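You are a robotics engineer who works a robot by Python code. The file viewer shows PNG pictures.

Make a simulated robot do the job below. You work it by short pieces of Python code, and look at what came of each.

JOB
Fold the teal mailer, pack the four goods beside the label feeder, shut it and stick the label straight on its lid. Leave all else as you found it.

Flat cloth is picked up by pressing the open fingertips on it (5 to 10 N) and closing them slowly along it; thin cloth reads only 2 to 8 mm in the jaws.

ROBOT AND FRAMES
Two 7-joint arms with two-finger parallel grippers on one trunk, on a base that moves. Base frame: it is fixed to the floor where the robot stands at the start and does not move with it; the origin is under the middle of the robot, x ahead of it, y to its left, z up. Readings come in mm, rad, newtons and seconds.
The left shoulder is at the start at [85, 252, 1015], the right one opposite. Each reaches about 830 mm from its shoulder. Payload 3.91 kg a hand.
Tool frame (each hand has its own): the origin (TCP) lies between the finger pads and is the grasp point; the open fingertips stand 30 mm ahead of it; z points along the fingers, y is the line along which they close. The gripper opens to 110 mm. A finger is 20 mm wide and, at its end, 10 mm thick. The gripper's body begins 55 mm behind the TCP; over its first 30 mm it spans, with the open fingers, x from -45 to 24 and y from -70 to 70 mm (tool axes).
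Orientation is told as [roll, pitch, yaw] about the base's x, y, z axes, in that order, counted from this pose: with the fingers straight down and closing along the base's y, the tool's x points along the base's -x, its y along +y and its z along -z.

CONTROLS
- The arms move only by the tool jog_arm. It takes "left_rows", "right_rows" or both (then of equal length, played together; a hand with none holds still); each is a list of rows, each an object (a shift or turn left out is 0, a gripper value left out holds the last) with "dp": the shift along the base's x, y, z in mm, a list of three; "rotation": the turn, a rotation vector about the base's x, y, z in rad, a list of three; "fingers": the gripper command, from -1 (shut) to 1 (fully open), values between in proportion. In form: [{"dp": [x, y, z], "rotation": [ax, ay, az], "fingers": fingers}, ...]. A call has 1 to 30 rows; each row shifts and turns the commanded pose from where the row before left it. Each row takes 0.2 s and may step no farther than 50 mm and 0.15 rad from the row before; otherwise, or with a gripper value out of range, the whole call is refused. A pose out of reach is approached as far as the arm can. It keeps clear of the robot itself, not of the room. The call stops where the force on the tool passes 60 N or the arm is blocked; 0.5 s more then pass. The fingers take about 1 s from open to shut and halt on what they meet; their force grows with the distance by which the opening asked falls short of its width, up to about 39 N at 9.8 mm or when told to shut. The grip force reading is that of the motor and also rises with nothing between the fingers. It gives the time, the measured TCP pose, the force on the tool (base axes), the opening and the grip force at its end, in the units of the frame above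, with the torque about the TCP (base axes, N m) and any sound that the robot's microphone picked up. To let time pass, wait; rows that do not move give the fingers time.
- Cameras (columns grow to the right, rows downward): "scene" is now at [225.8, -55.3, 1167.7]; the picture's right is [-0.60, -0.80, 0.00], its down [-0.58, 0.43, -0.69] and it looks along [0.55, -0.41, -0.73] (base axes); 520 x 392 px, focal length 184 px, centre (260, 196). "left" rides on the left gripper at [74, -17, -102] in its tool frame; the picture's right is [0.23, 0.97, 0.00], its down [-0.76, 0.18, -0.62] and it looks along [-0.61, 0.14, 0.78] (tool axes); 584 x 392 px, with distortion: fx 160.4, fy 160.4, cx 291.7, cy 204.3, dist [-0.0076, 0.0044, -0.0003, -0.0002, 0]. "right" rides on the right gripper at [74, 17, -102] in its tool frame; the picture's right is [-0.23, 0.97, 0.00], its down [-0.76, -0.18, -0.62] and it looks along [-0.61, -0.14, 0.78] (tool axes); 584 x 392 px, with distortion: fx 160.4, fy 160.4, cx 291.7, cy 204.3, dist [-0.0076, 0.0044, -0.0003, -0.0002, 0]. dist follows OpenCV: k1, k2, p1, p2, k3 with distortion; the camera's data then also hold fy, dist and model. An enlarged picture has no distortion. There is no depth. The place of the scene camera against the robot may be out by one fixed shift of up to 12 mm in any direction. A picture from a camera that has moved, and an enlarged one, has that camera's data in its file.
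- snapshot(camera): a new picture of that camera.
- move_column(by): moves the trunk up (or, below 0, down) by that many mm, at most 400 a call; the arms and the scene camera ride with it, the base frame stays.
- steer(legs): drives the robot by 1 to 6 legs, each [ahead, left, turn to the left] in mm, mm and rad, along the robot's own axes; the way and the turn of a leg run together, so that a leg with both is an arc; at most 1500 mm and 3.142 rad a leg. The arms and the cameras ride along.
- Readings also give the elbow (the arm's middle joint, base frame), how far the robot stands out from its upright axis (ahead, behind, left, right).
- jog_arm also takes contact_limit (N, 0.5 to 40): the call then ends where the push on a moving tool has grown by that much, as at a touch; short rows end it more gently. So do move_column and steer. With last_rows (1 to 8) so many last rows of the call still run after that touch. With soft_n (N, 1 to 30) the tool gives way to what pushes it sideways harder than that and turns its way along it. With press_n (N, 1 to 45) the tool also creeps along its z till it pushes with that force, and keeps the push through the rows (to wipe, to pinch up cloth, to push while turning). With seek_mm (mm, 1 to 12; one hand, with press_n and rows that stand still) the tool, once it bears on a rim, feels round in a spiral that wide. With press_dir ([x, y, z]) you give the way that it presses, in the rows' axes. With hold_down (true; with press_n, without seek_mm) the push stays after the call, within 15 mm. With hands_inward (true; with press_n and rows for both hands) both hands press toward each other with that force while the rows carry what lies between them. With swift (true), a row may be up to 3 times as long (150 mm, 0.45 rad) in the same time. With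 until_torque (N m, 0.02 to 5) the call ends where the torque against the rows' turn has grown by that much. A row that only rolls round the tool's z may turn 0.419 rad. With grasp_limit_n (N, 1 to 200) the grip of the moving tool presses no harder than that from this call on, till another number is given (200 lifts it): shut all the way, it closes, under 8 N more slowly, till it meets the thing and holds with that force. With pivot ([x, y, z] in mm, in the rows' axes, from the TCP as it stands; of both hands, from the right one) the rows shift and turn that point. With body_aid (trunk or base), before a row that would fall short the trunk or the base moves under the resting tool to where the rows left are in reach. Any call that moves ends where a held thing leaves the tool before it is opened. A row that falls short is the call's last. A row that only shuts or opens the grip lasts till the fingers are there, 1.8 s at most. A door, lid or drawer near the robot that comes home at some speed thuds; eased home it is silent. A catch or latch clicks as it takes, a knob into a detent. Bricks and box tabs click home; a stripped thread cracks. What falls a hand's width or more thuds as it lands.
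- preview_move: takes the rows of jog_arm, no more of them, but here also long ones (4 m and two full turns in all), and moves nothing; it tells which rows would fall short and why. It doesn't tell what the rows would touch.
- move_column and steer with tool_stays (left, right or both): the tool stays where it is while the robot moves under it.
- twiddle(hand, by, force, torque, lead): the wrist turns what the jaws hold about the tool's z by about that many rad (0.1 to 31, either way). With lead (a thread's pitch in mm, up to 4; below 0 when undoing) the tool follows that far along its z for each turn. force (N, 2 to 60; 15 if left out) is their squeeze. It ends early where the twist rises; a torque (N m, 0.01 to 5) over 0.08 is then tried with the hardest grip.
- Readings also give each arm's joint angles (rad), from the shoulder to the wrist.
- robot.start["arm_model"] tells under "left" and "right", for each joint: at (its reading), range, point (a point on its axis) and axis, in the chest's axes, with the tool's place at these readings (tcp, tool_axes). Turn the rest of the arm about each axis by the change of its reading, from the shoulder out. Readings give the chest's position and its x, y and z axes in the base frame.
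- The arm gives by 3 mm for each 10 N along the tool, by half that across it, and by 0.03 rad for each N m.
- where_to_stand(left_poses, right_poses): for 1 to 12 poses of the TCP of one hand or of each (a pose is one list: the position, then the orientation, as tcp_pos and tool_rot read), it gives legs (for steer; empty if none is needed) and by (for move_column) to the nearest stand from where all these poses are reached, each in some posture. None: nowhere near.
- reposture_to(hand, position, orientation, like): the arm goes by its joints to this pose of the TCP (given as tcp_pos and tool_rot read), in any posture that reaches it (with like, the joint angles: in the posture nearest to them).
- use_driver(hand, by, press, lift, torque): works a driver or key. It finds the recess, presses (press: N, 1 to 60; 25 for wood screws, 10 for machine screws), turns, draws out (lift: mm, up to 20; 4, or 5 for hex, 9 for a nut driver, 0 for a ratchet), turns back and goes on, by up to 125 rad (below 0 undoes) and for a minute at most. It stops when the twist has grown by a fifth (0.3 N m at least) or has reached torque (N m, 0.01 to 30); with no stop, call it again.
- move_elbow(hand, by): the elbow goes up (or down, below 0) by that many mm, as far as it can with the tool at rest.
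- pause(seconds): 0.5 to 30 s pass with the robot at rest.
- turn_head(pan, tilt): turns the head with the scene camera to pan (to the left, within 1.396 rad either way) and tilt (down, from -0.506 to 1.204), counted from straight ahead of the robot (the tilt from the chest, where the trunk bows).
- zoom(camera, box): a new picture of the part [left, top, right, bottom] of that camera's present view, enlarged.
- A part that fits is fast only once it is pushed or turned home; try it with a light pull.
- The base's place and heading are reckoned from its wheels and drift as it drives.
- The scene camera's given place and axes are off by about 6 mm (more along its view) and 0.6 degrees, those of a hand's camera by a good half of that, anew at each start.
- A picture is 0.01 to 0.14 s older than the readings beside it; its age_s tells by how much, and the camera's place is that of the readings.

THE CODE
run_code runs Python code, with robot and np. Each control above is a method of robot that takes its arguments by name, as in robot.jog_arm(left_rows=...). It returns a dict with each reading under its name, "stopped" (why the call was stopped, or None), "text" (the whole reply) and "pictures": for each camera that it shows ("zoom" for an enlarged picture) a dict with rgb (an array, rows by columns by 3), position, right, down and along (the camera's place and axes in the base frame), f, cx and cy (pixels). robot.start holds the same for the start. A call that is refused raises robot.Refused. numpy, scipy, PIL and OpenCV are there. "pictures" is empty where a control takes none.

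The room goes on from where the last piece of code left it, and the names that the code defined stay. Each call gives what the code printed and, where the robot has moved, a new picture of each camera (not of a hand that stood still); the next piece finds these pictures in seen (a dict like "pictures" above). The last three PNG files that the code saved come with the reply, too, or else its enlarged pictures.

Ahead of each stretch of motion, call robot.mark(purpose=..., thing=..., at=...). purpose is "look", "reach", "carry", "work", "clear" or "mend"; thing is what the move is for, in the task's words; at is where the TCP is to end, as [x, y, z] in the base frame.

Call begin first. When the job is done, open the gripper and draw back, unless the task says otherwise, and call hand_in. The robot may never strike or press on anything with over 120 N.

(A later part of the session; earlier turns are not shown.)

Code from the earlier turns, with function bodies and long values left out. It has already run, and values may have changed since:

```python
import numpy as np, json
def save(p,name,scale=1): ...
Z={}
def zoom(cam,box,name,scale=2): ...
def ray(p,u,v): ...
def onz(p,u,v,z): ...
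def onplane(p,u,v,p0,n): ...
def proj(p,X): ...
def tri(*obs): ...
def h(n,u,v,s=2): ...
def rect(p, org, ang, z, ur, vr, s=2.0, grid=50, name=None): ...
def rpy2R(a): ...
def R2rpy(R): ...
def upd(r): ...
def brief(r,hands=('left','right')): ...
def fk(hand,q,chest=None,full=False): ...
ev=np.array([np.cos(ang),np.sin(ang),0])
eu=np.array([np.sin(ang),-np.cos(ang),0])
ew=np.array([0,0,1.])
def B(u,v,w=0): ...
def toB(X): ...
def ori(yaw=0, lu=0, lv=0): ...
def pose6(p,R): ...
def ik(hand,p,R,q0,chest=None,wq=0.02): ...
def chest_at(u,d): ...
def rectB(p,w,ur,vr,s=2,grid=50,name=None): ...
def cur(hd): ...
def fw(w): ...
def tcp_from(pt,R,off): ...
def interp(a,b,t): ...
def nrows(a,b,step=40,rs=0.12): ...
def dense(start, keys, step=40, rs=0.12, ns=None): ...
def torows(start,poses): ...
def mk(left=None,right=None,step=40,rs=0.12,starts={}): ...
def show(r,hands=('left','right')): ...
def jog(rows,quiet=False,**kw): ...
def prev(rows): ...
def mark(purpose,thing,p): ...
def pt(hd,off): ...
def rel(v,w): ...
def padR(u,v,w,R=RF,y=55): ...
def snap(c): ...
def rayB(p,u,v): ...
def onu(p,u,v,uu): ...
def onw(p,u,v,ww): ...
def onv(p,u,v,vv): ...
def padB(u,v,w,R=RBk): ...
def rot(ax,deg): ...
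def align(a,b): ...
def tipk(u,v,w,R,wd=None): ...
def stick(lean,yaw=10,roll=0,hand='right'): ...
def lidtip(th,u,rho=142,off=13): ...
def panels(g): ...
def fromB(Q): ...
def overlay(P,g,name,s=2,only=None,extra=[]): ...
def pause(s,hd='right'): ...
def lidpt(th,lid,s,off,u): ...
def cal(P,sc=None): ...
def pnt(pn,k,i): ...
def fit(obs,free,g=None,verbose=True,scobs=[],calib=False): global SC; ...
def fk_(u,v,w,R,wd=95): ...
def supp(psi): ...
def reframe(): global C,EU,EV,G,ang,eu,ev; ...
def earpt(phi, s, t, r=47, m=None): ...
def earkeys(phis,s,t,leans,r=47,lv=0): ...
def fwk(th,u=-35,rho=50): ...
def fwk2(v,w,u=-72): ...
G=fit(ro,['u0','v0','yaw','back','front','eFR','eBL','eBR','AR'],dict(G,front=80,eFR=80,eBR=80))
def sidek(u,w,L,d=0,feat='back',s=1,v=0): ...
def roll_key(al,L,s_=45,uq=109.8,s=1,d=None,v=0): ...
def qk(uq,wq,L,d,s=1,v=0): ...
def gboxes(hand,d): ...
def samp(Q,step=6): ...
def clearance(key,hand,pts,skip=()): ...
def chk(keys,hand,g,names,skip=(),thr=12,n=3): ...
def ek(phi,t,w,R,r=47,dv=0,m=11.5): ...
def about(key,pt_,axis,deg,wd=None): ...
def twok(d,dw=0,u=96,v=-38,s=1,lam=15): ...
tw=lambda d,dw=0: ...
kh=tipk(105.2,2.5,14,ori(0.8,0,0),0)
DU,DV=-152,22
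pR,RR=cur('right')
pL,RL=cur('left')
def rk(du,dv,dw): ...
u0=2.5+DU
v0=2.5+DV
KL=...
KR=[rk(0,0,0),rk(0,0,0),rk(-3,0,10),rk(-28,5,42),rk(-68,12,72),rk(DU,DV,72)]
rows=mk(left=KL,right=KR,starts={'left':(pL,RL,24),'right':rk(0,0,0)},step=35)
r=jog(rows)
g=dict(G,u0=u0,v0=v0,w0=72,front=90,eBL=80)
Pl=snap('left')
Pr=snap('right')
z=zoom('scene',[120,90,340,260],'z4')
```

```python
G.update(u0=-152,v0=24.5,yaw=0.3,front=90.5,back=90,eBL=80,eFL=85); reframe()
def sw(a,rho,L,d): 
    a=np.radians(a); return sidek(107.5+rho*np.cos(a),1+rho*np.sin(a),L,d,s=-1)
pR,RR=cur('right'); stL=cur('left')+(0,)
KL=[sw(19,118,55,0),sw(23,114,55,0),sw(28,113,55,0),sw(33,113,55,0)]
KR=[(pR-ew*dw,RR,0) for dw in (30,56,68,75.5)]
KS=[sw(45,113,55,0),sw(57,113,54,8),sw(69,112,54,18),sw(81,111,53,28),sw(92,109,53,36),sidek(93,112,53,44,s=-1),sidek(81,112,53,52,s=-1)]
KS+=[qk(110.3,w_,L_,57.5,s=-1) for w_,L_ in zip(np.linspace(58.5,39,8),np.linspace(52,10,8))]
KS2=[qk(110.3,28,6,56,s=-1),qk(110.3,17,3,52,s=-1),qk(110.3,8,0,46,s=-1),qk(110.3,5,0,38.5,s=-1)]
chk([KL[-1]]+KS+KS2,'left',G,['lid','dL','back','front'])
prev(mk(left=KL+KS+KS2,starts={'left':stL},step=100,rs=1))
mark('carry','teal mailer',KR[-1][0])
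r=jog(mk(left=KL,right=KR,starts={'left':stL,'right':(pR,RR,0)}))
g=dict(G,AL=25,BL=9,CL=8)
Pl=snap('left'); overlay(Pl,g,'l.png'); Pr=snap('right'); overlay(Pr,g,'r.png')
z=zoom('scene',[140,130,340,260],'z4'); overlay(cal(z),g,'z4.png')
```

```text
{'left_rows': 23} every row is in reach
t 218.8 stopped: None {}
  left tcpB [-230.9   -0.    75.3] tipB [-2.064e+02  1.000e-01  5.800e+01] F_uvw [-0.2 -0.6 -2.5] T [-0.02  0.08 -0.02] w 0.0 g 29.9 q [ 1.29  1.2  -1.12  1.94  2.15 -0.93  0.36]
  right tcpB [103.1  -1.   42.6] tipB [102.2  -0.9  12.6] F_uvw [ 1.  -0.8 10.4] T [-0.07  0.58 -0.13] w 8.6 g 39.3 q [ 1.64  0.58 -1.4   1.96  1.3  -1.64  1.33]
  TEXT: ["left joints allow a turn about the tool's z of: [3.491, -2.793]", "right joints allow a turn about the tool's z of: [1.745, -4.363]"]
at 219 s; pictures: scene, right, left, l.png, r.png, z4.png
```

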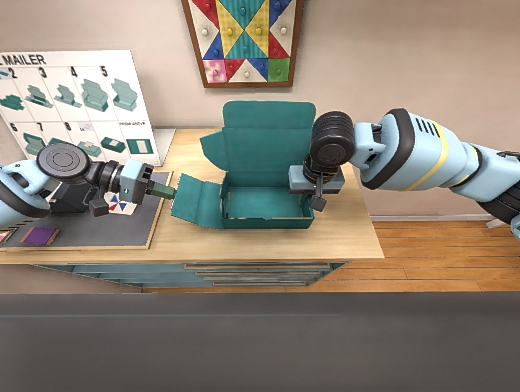

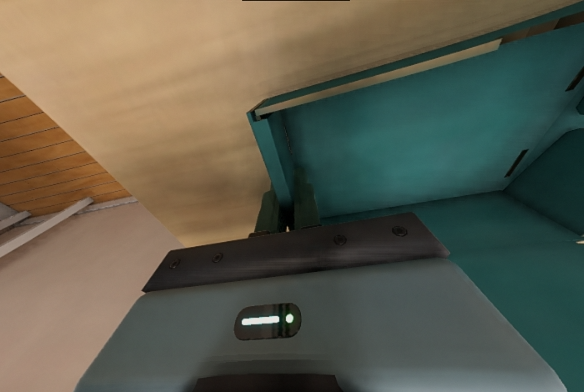

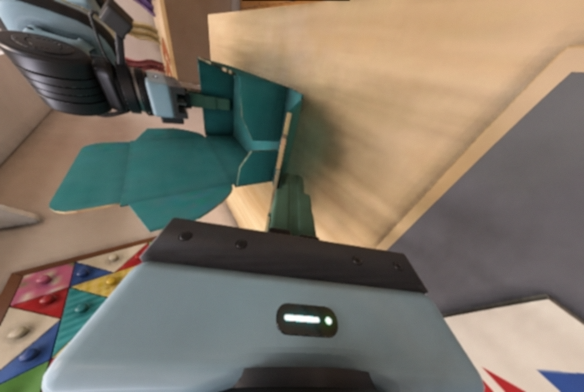

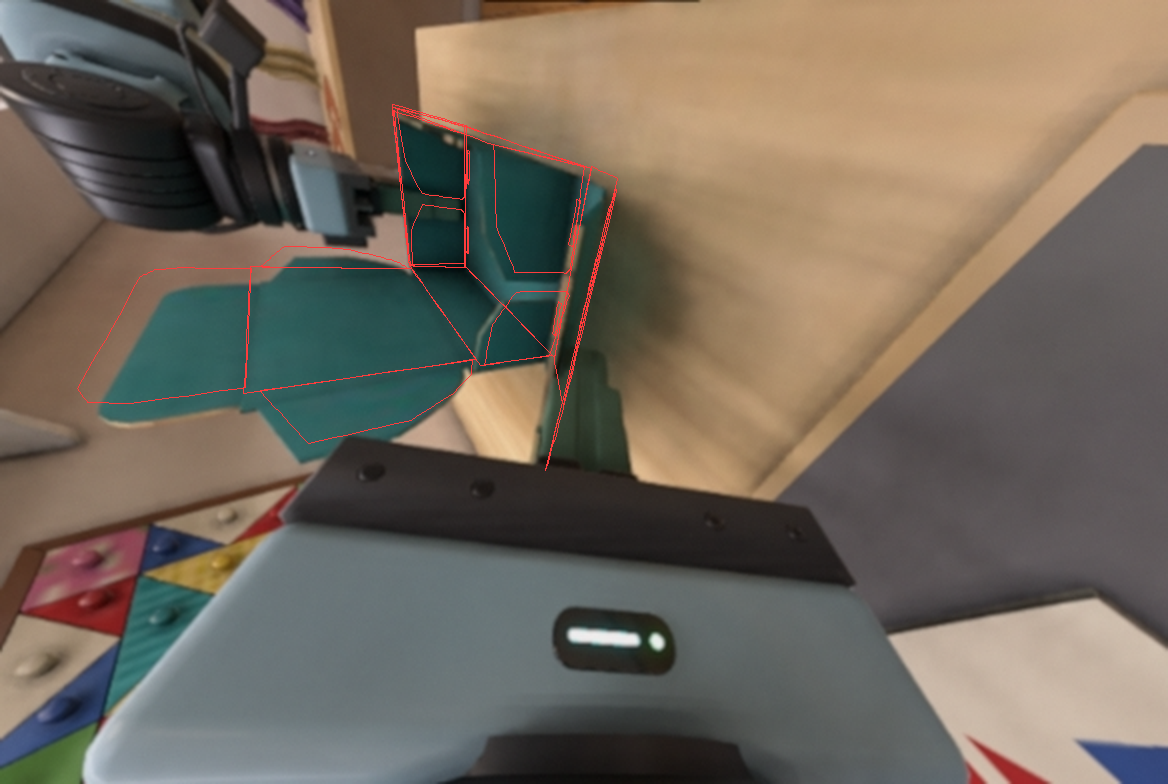

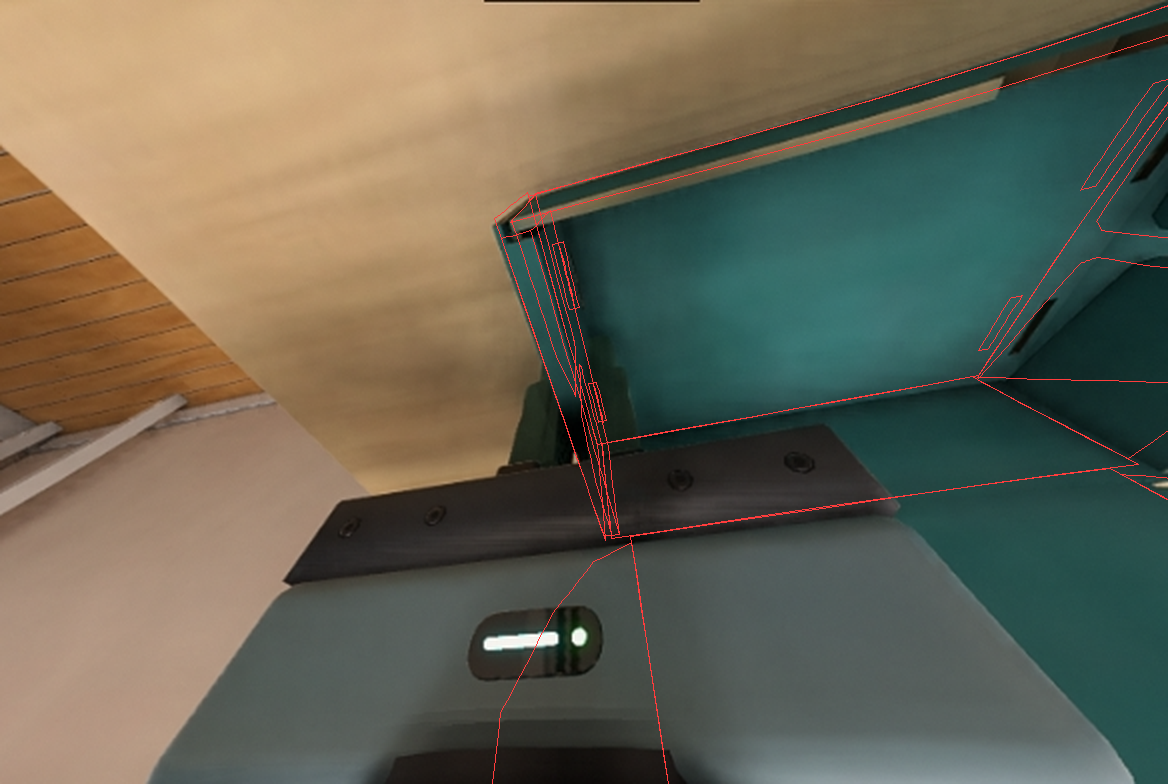

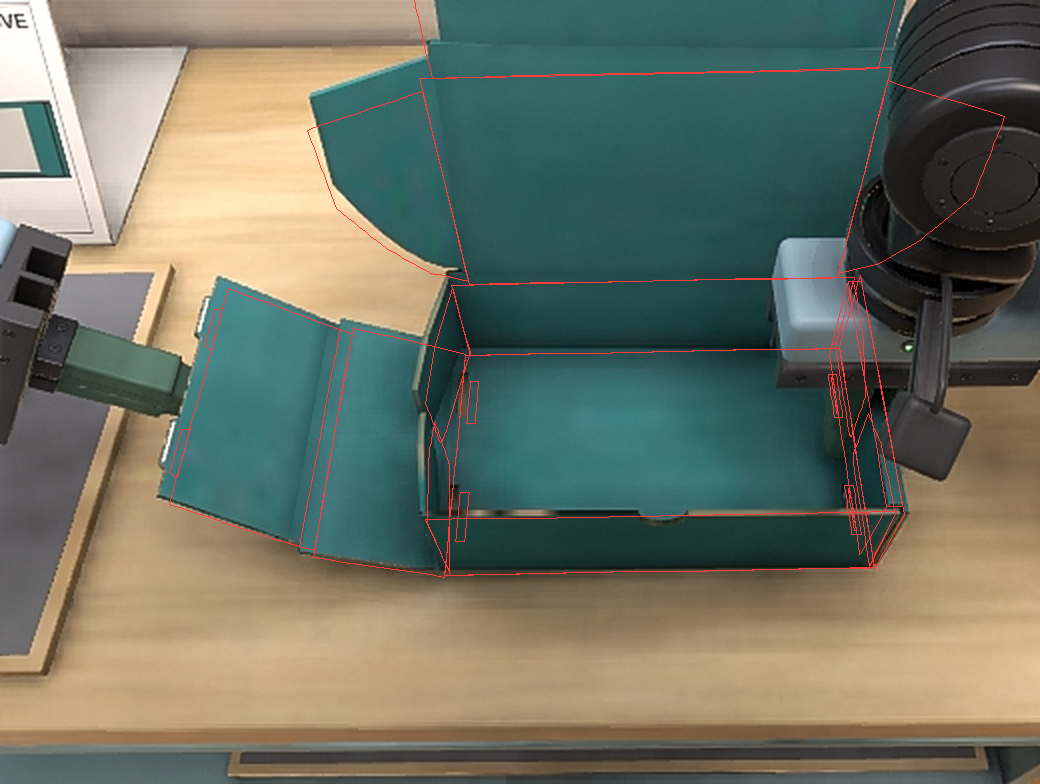

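```python
mark('work','teal mailer left side',KS[4][0])
r=jog(mk(left=KS[:5],starts={'left':KL[-1]})); show(r,['right'])
g=dict(G,AL=85,BL=10,CL=8,eBL=90,eFL=90,back=86)
Pl=snap('left'); overlay(Pl,g,'l.png'); Pr=snap('right'); overlay(Pr,g,'r.png')
z=zoom('scene',[140,130,340,260],'z4'); overlay(cal(z),g,'z4.png')
```

```text
t 220.8 stopped: None {}
  left tcpB [-142.4    0.8  109.5] tipB [-118.4    0.9   91.5] F_uvw [-0.9 -0.8 -0.1] T [-0.04 -0.01  0.  ] w 35.8 g 0.1 q [ 1.46  1.02 -1.19  2.05  1.9  -0.88  0.76]
  TEXT: ["left joints allow a turn about the tool's z of: [3.84, -2.967]"]
t 220.8 stopped: None {}
  right tcpB [103.2  -0.2  43.6] tipB [103.   -0.2  13.6] F_uvw [-2.  -0.5  9.4] T [ 0.03  0.04 -0.02] w 8.6 g 38.8 q [ 1.65  0.57 -1.4   1.96  1.3  -1.65  1.33]
  TEXT: ["left joints allow a turn about the tool's z of: [3.84, -2.967]"]
at 221 s; pictures: scene, left, l.png, r.png, z4.png
```

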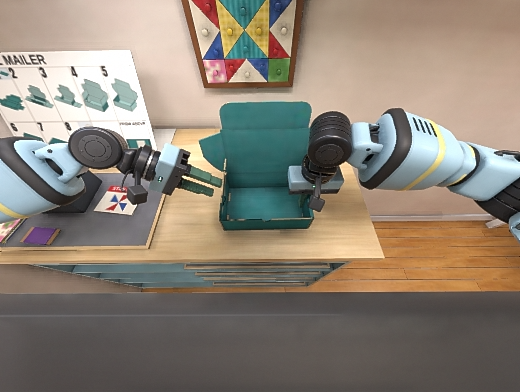

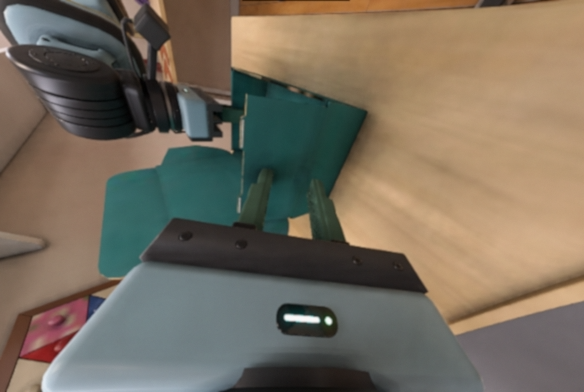

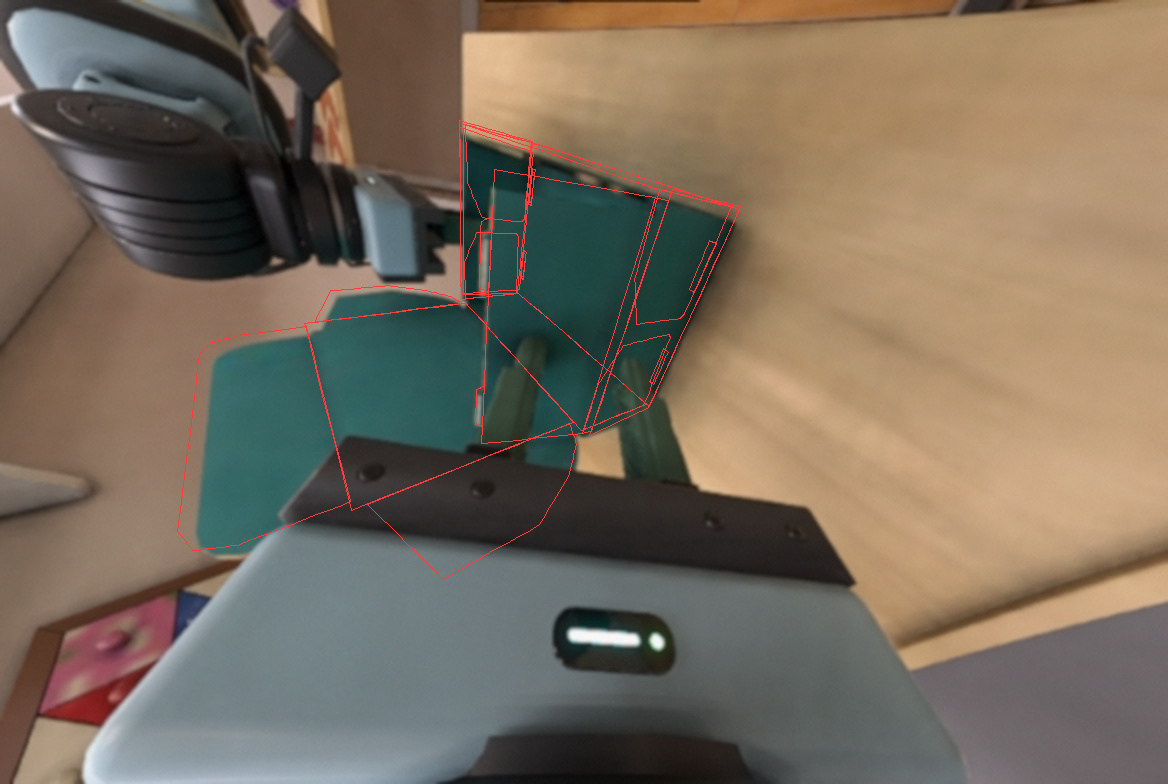

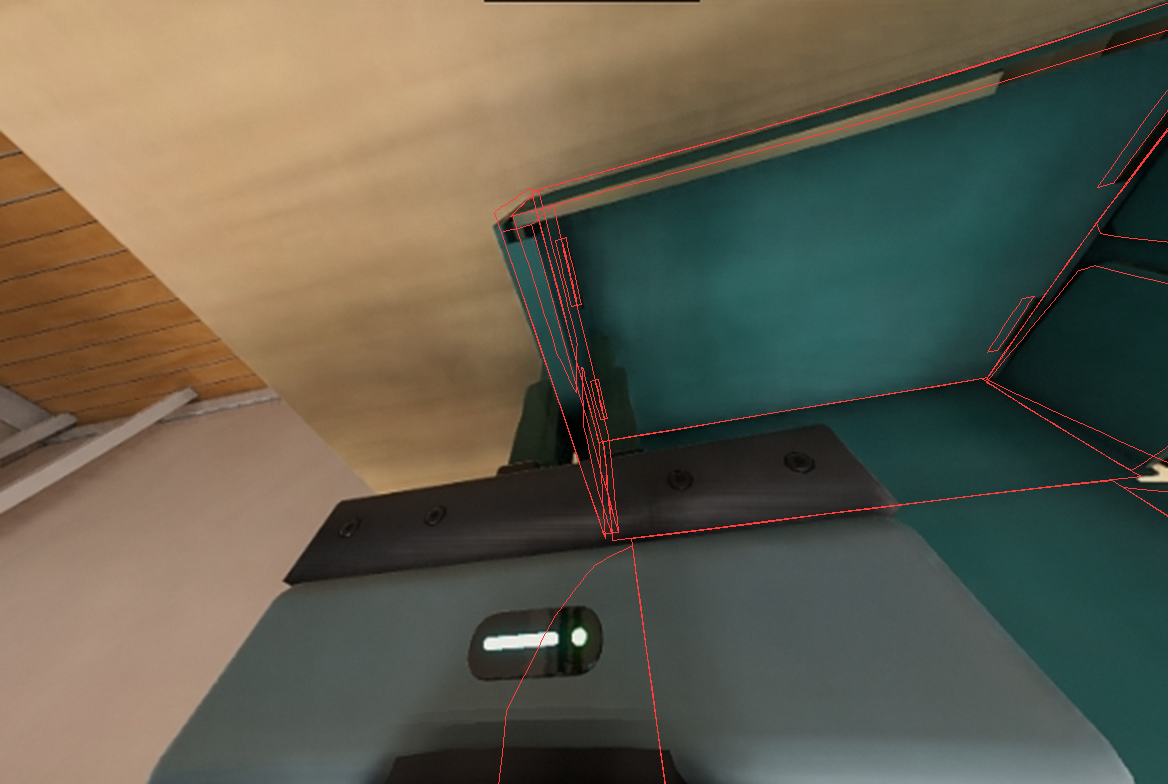

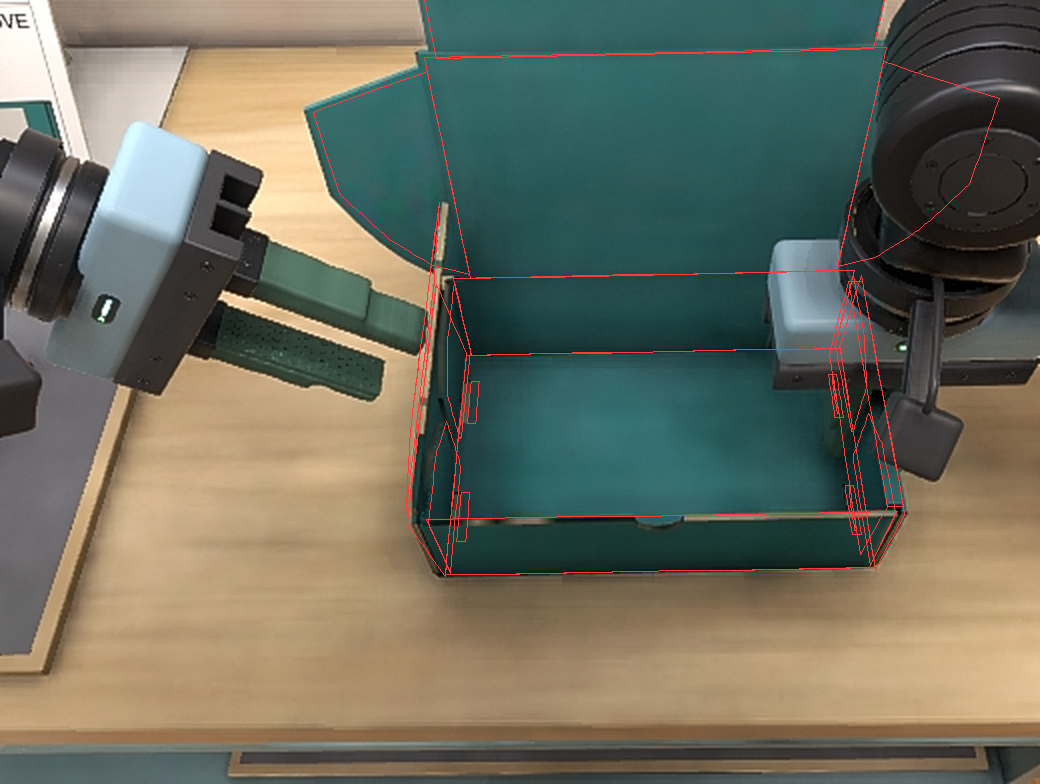

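```python
mark('work','teal mailer left side',KS[-1][0])
r=jog(mk(left=KS[5:],starts={'left':KS[4]})); show(r,['right'])
print(pt('left',[0,-r['left_width']/2,30]),pt('left',[0,r['left_width']/2,30]))
g=dict(G,AL=90,BL=55,CL=57,eBL=90,eFL=90,back=85)
Pl=snap('left'); overlay(Pl,g,'l.png')
z=zoom('left',[200,80,400,240],'z1')
z=zoom('scene',[190,150,300,250],'z4'); overlay(cal(z),g,'z4.png')
```

```text
t 223.3 stopped: None {}
  left tcpB [-87.2   0.6  78. ] tipB [-82.    0.9  48.5] F_uvw [-2.1  0.3  3.1] T [0.05 0.02 0.05] w 57.9 g 0.6 q [ 1.82  0.58 -1.5   1.98  1.44 -1.43  1.41]
  TEXT: ["left joints allow a turn about the tool's z of: [4.363, -1.571]"]
t 223.3 stopped: None {}
  right tcpB [102.4  -0.5  43.4] tipB [102.2  -0.6  13.4] F_uvw [ 0.9 -0.9 11.1] T [-0.08 -0.08  0.02] w 8.6 g 38.4 q [ 1.65  0.57 -1.4   1.96  1.3  -1.65  1.33]
  TEXT: ["left joints allow a turn about the tool's z of: [4.363, -1.571]"]
[-53.5   1.   53.5] [-110.5    0.8   43.4]
at 223 s; pictures: scene, left, l.png, z1.png, z4.png
```

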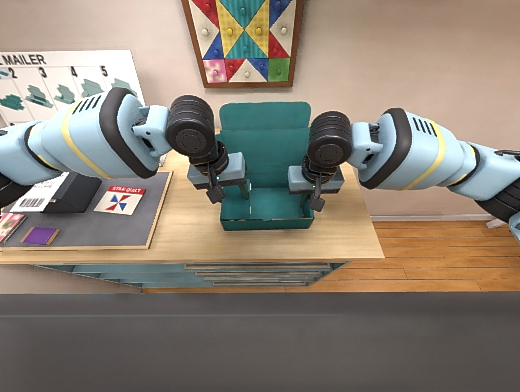

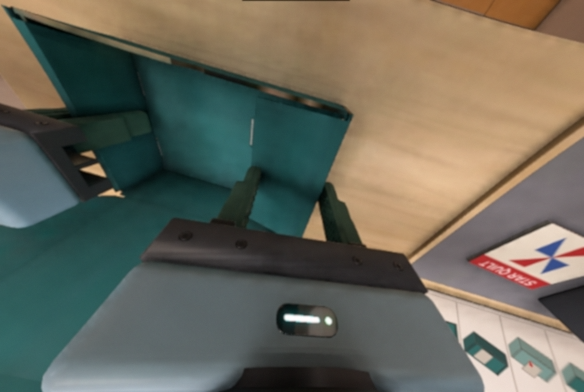

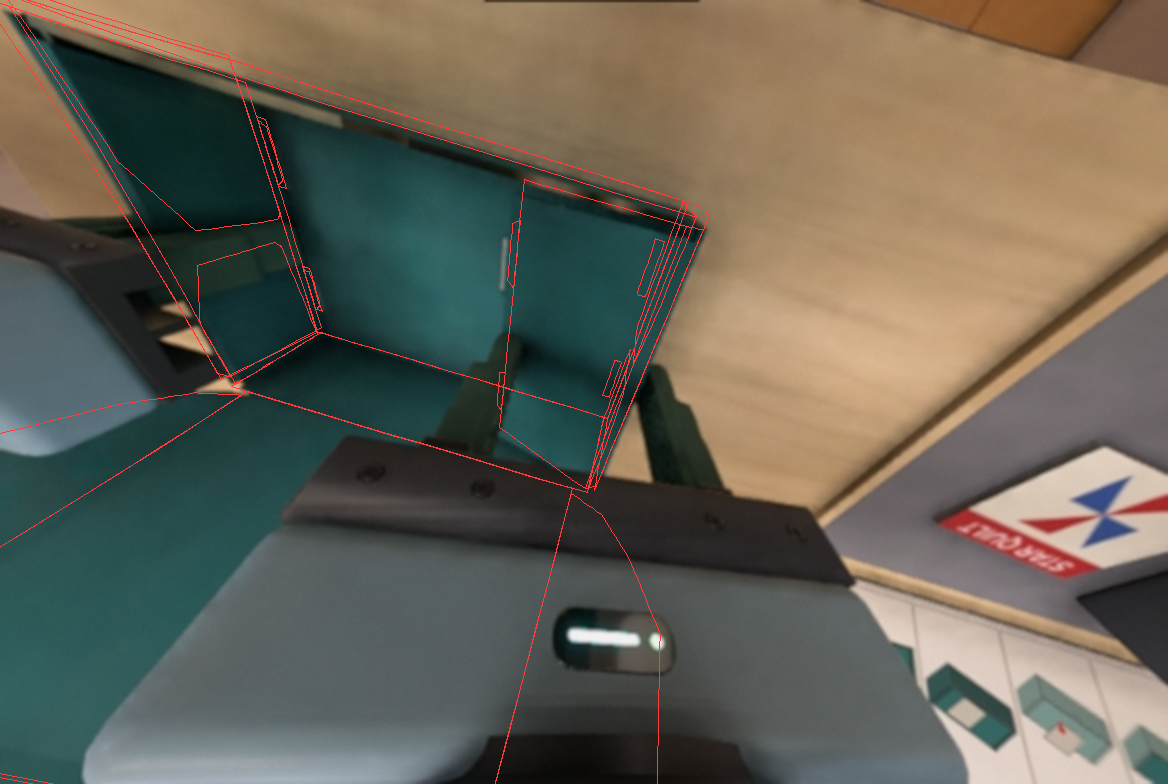

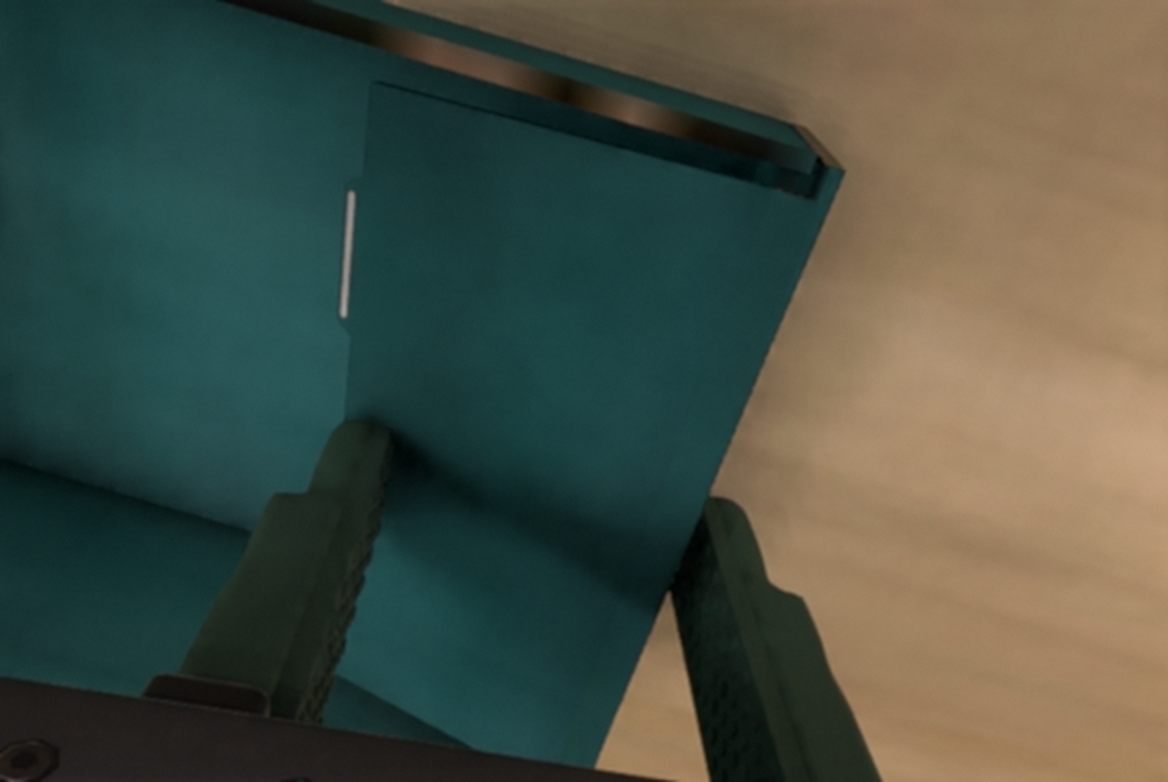

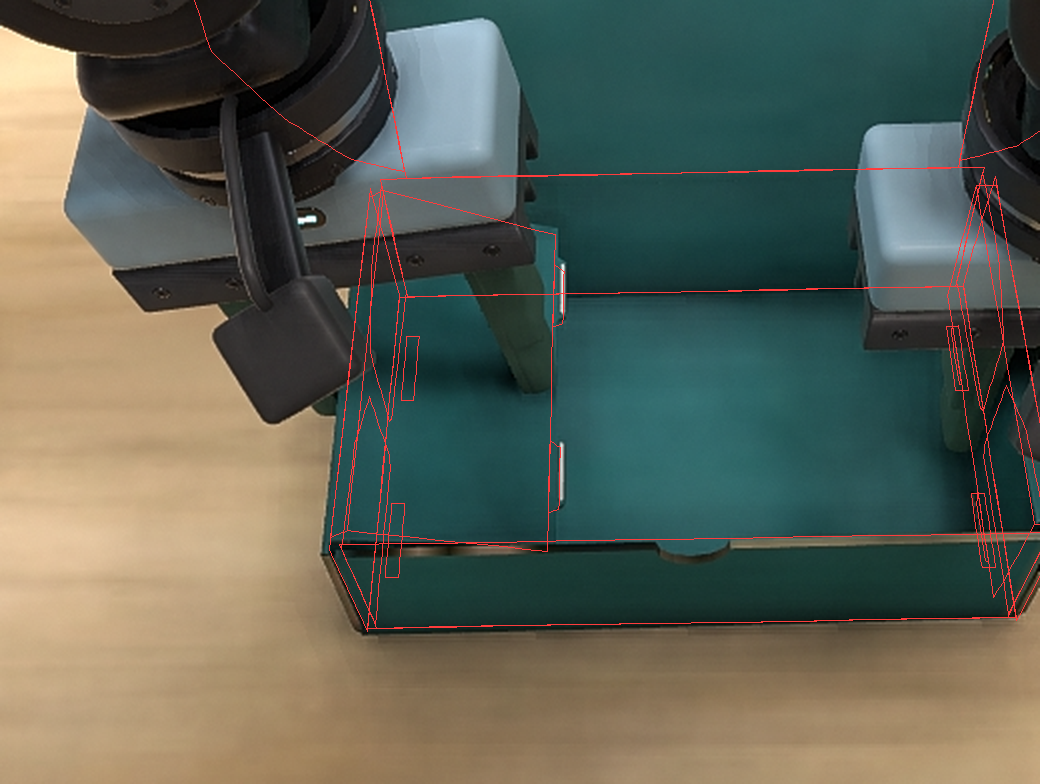

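```python
KS2=[qk(110.3,27,6,55,s=-1),qk(110.3,15.5,3,51,s=-1),qk(110.3,7,0,45,s=-1),qk(110.3,4.5,0,38.5,s=-1)]
mark('work','teal mailer left inner wall',KS2[-1][0])
r=jog(mk(left=KS2,starts={'left':KS[-1]})); show(r,['right'])
print(pt('left',[0,-r['left_width']/2,30]),pt('left',[0,r['left_width']/2,30]))
z=zoom('left',[200,80,400,240],'z1')
z=zoom('right',[440,50,584,220],'z2')
```

```text
t 224.6 stopped: None {}
  left tcpB [-89.3   0.5  38.5] tipB [-89.4   0.6   8.5] F_uvw [-1.3  0.6  3.2] T [0.04 0.07 0.06] w 39.3 g 3.5 q [ 1.81  0.48 -1.61  1.91  1.37 -1.51  1.44]
  TEXT: ["left joints allow a turn about the tool's z of: [4.363, -1.571]"]
t 224.6 stopped: None {}
  right tcpB [ 1.054e+02 -1.000e-01  4.400e+01] tipB [ 1.054e+02 -1.000e-01  1.400e+01] F_uvw [ 3.4 -0.9 11.2] T [-0.07 -0.16 -0.11] w 8.6 g 39.3 q [ 1.65  0.57 -1.4   1.96  1.3  -1.66  1.33]
  TEXT: ["left joints allow a turn about the tool's z of: [4.363, -1.571]"]
[-69.7   0.6   8.4] [-109.     0.6    8.6]
at 225 s; pictures: scene, left, z1.png, z2.png
```

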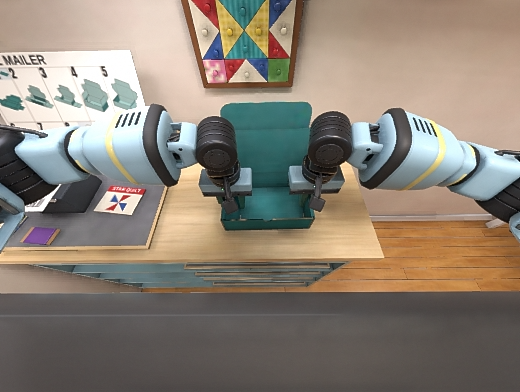

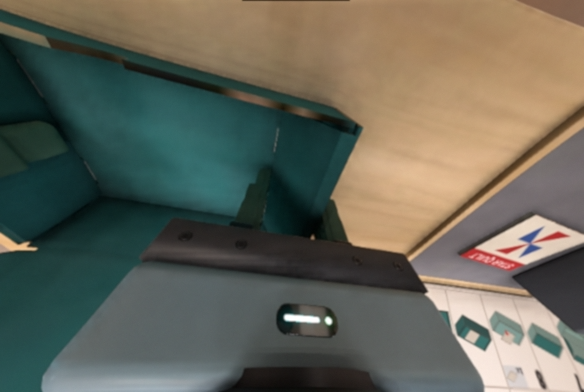

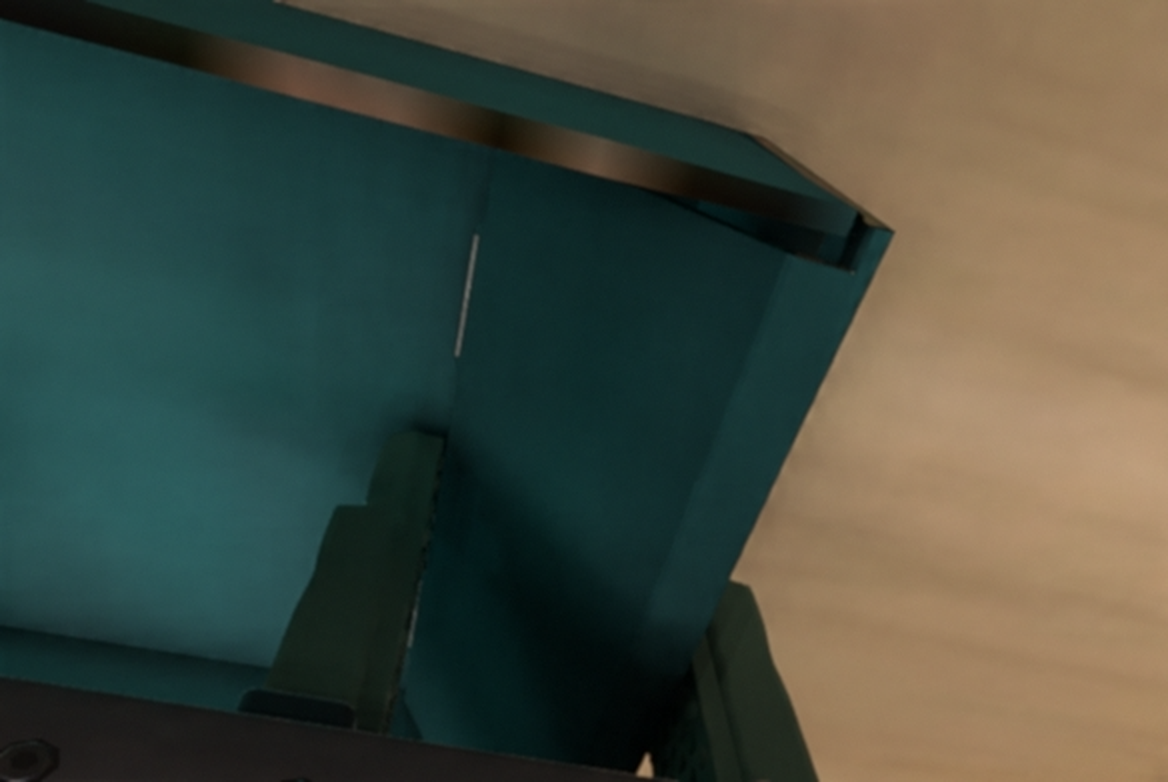

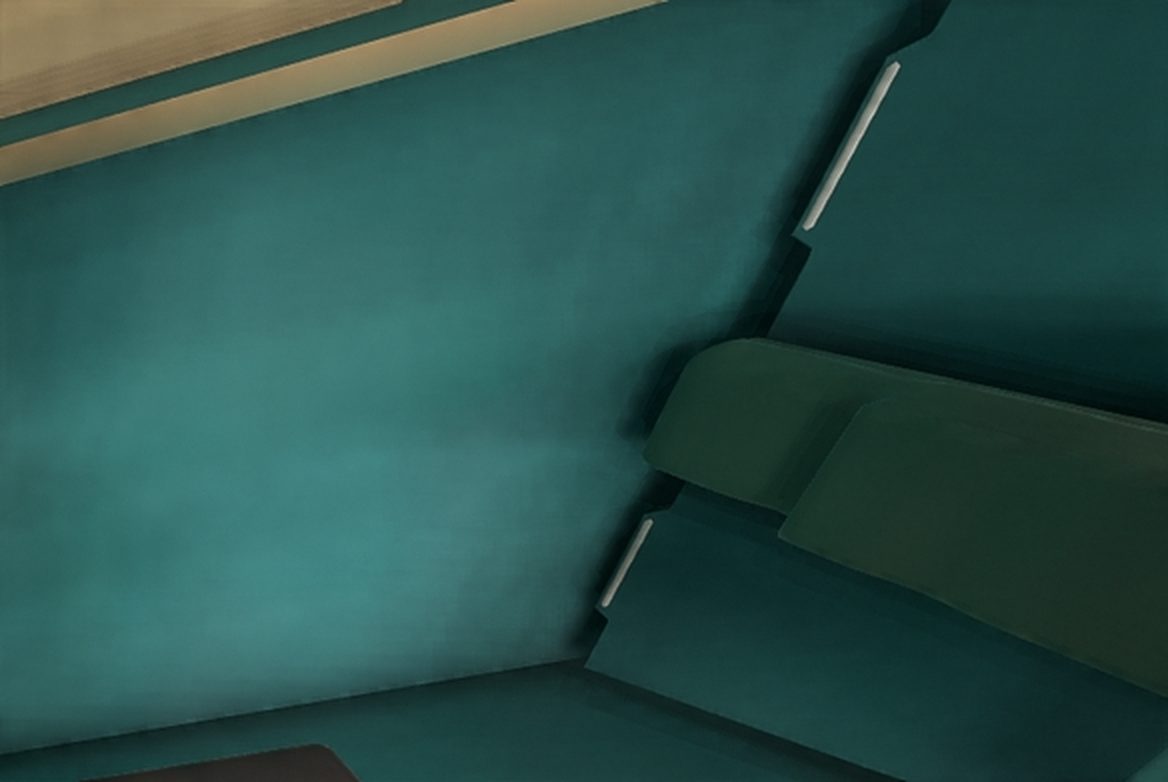

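```python
KS3=[qk(110.3,w_,0,d_,s=-1) for w_,d_ in ((5.5,34),(6,29.5),(6.5,25),(7,20.5),(7.5,16),(7.5,11.5))]+[qk(108.5,7.5,0,7.5,s=-1),qk(106.8,7.5,0,3.2,s=-1)]
mark('work','teal mailer left inner wall',KS3[-1][0])
r=jog(mk(left=KS3,starts={'left':KS2[-1]})); show(r,['right'])
z=zoom('left',[230,90,380,220],'z1')
z=zoom('right',[470,50,584,200],'z2')
```

```text
t 226.9 stopped: None {}
  left tcpB [-103.6    1.3   40.6] tipB [-103.6    1.4   10.6] F_uvw [-0.7  1.5  0.1] T [-0.07  0.01  0.12] w 9.0 g 24.9 q [ 1.81  0.53 -1.6   1.94  1.37 -1.51  1.43]
  TEXT: ["left joints allow a turn about the tool's z of: [4.363, -1.571]"]
t 226.9 stopped: None {}
  right tcpB [105.4   0.   44. ] tipB [1.055e+02 1.000e-01 1.400e+01] F_uvw [ 3.6 -1.4 11.4] T [-0.07 -0.18  0.06] w 8.6 g 38.8 q [ 1.65  0.57 -1.4   1.96  1.3  -1.66  1.33]
  TEXT: ["left joints allow a turn about the tool's z of: [4.363, -1.571]"]
at 227 s; pictures: scene, left, z1.png, z2.png
```

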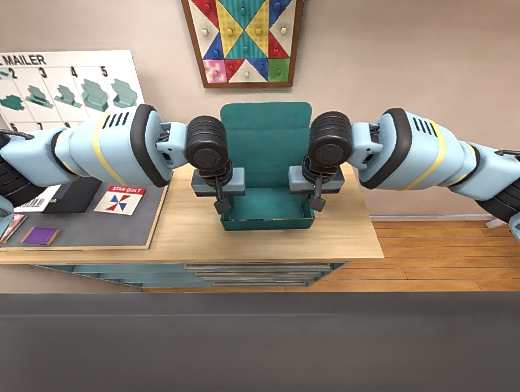

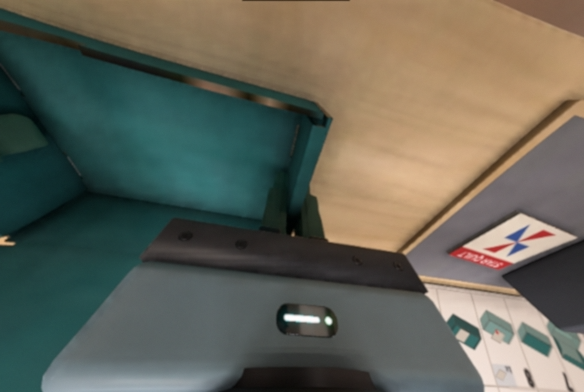

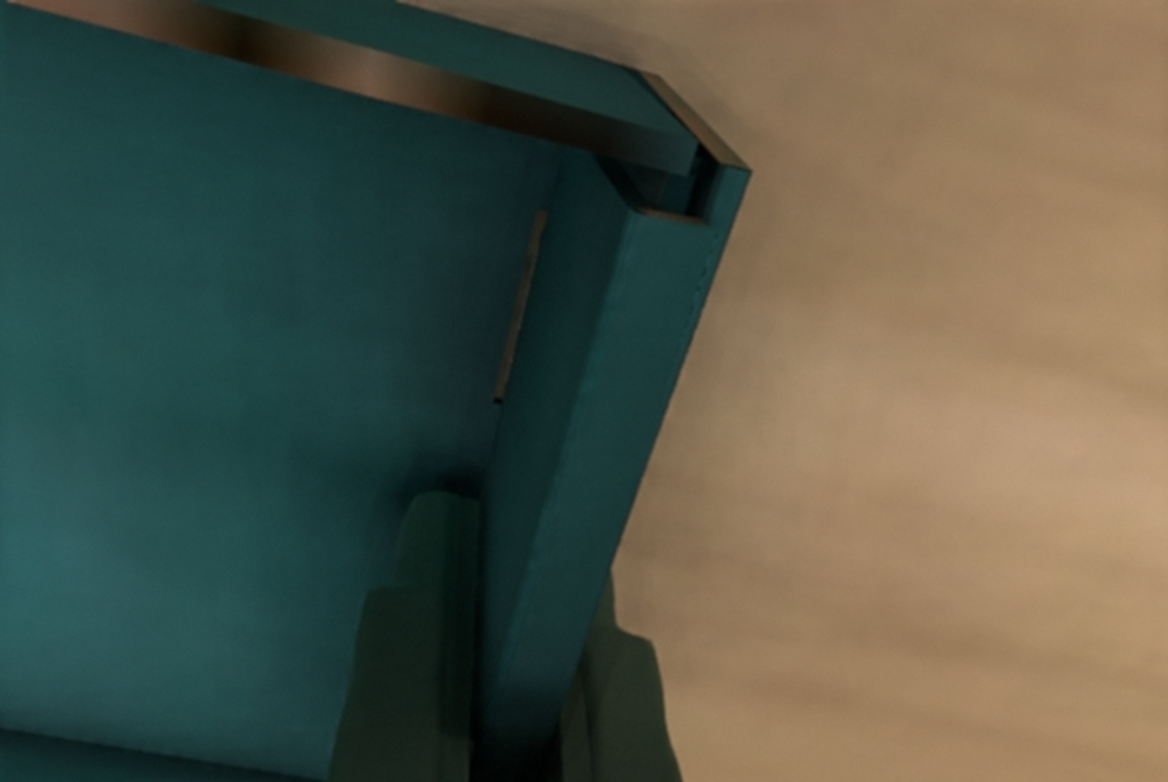

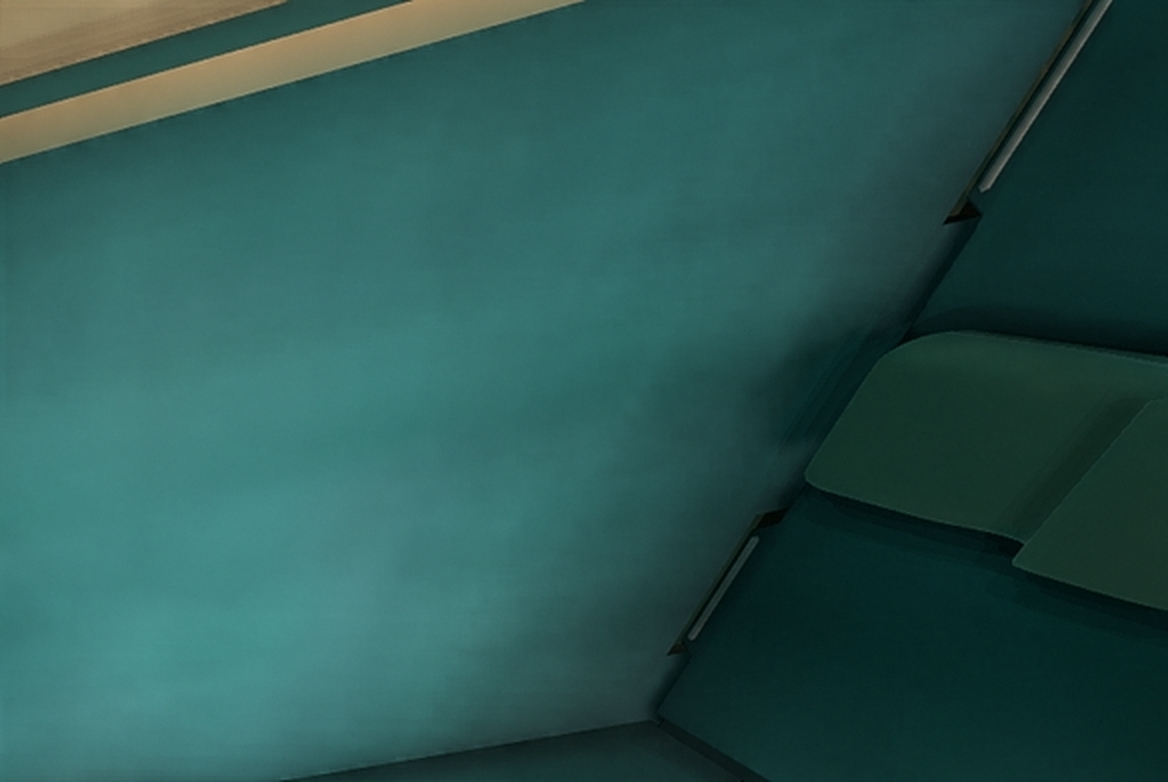

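```python
mark('work','teal mailer left inner wall',cur('left')[0]-ew*6)
r=upd(robot.jog_arm(left_rows=[{}]*6,press_n=40)); show(r)
z=zoom('left',[230,90,380,220],'z1')
z=zoom('right',[490,125,545,185],'z2')
```

```text
t 228.4 stopped: None {'heard': 'click, click'}
  left tcpB [-105.7    0.7   36.1] tipB [-105.9    1.2    6.1] F_uvw [-6.5 -4.9 34.6] T [0.13 0.25 0.17] w 9.5 g 23.7 q [ 1.8   0.52 -1.61  1.93  1.35 -1.51  1.43]
  right tcpB [ 1.054e+02 -1.000e-01  4.400e+01] tipB [105.5  -0.   14. ] F_uvw [ 4.7  4.3 10.4] T [-0.13 -0.2   0.08] w 8.6 g 39.1 q [ 1.65  0.57 -1.4   1.95  1.3  -1.65  1.32]
  TEXT: ['left_mean force: [-2.07, 5.8, 27.66]', 'right_mean force: [2.09, -4.48, 9.98]', "left joints allow a turn about the tool's z of: [4.363, -1.571]", 'heard: click, click']
at 228 s; pictures: scene, left, z1.png, z2.png
```

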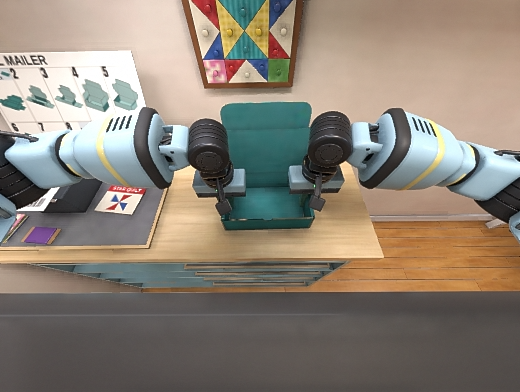

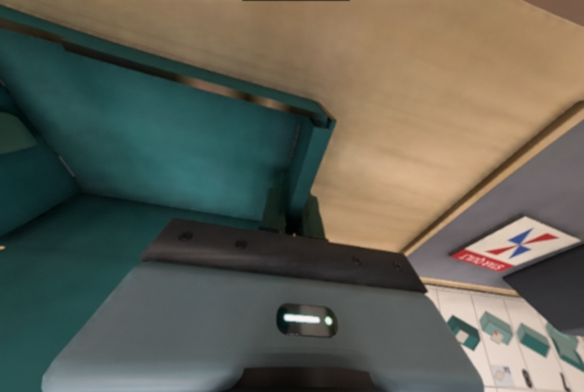

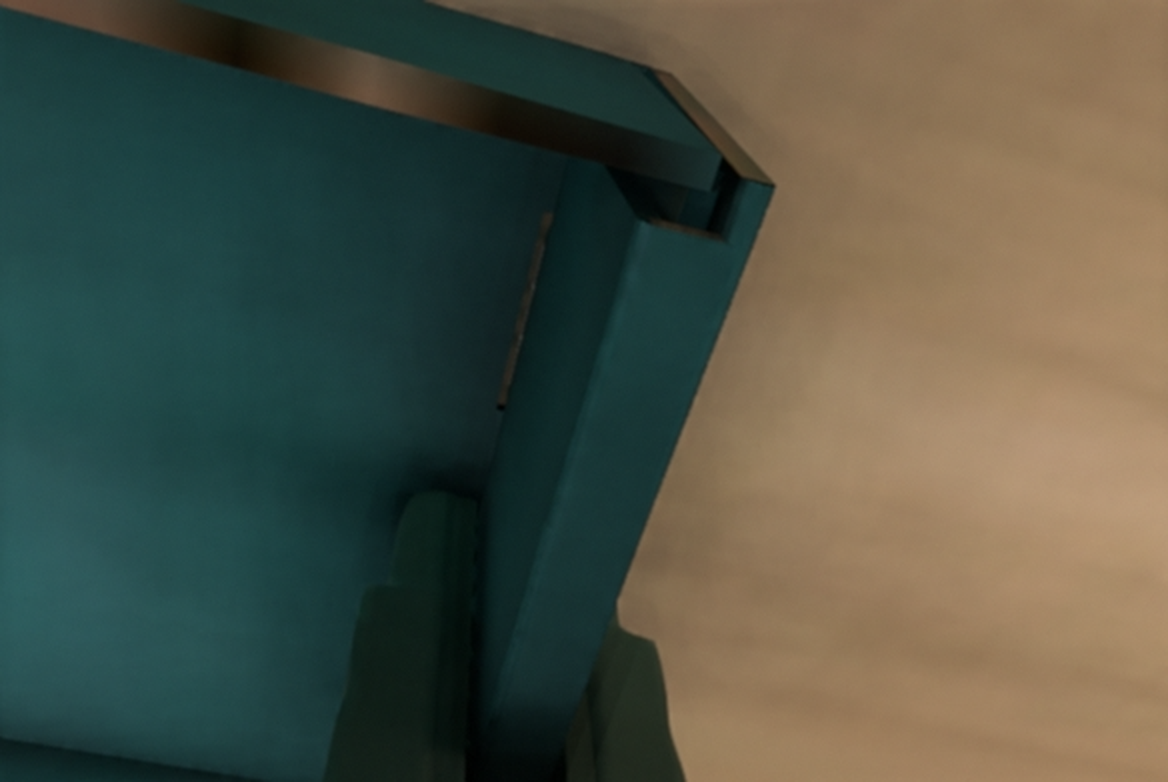

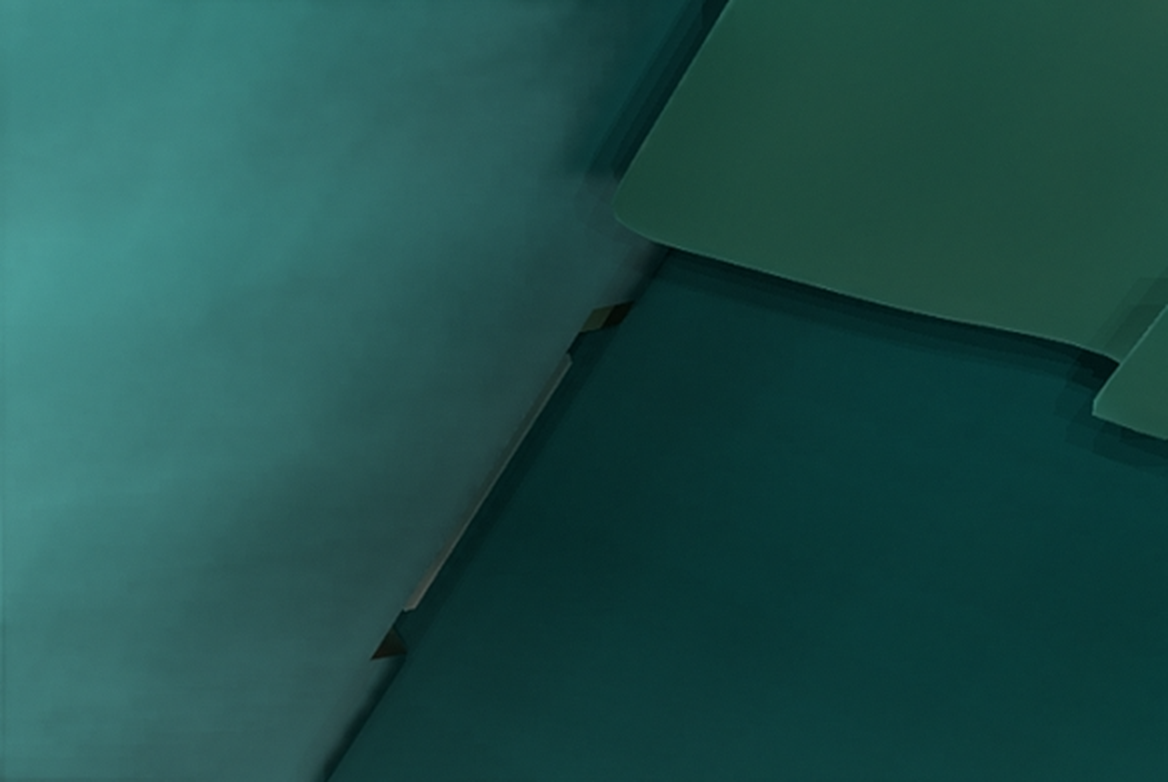

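```python
z=zoom('right',[505,142,533,176],'z2')
z=zoom('left',[48,146,84,186],'z1')
print(toB(np.array(Z['z2']['position'])),toB(np.array(Z['z1']['position'])))
```

```text
[ 88.03470182 -74.85498644 146.        ] [-87.2691408  -74.22035064 136.7       ]
at 228 s; pictures: z2.png, z1.png
```

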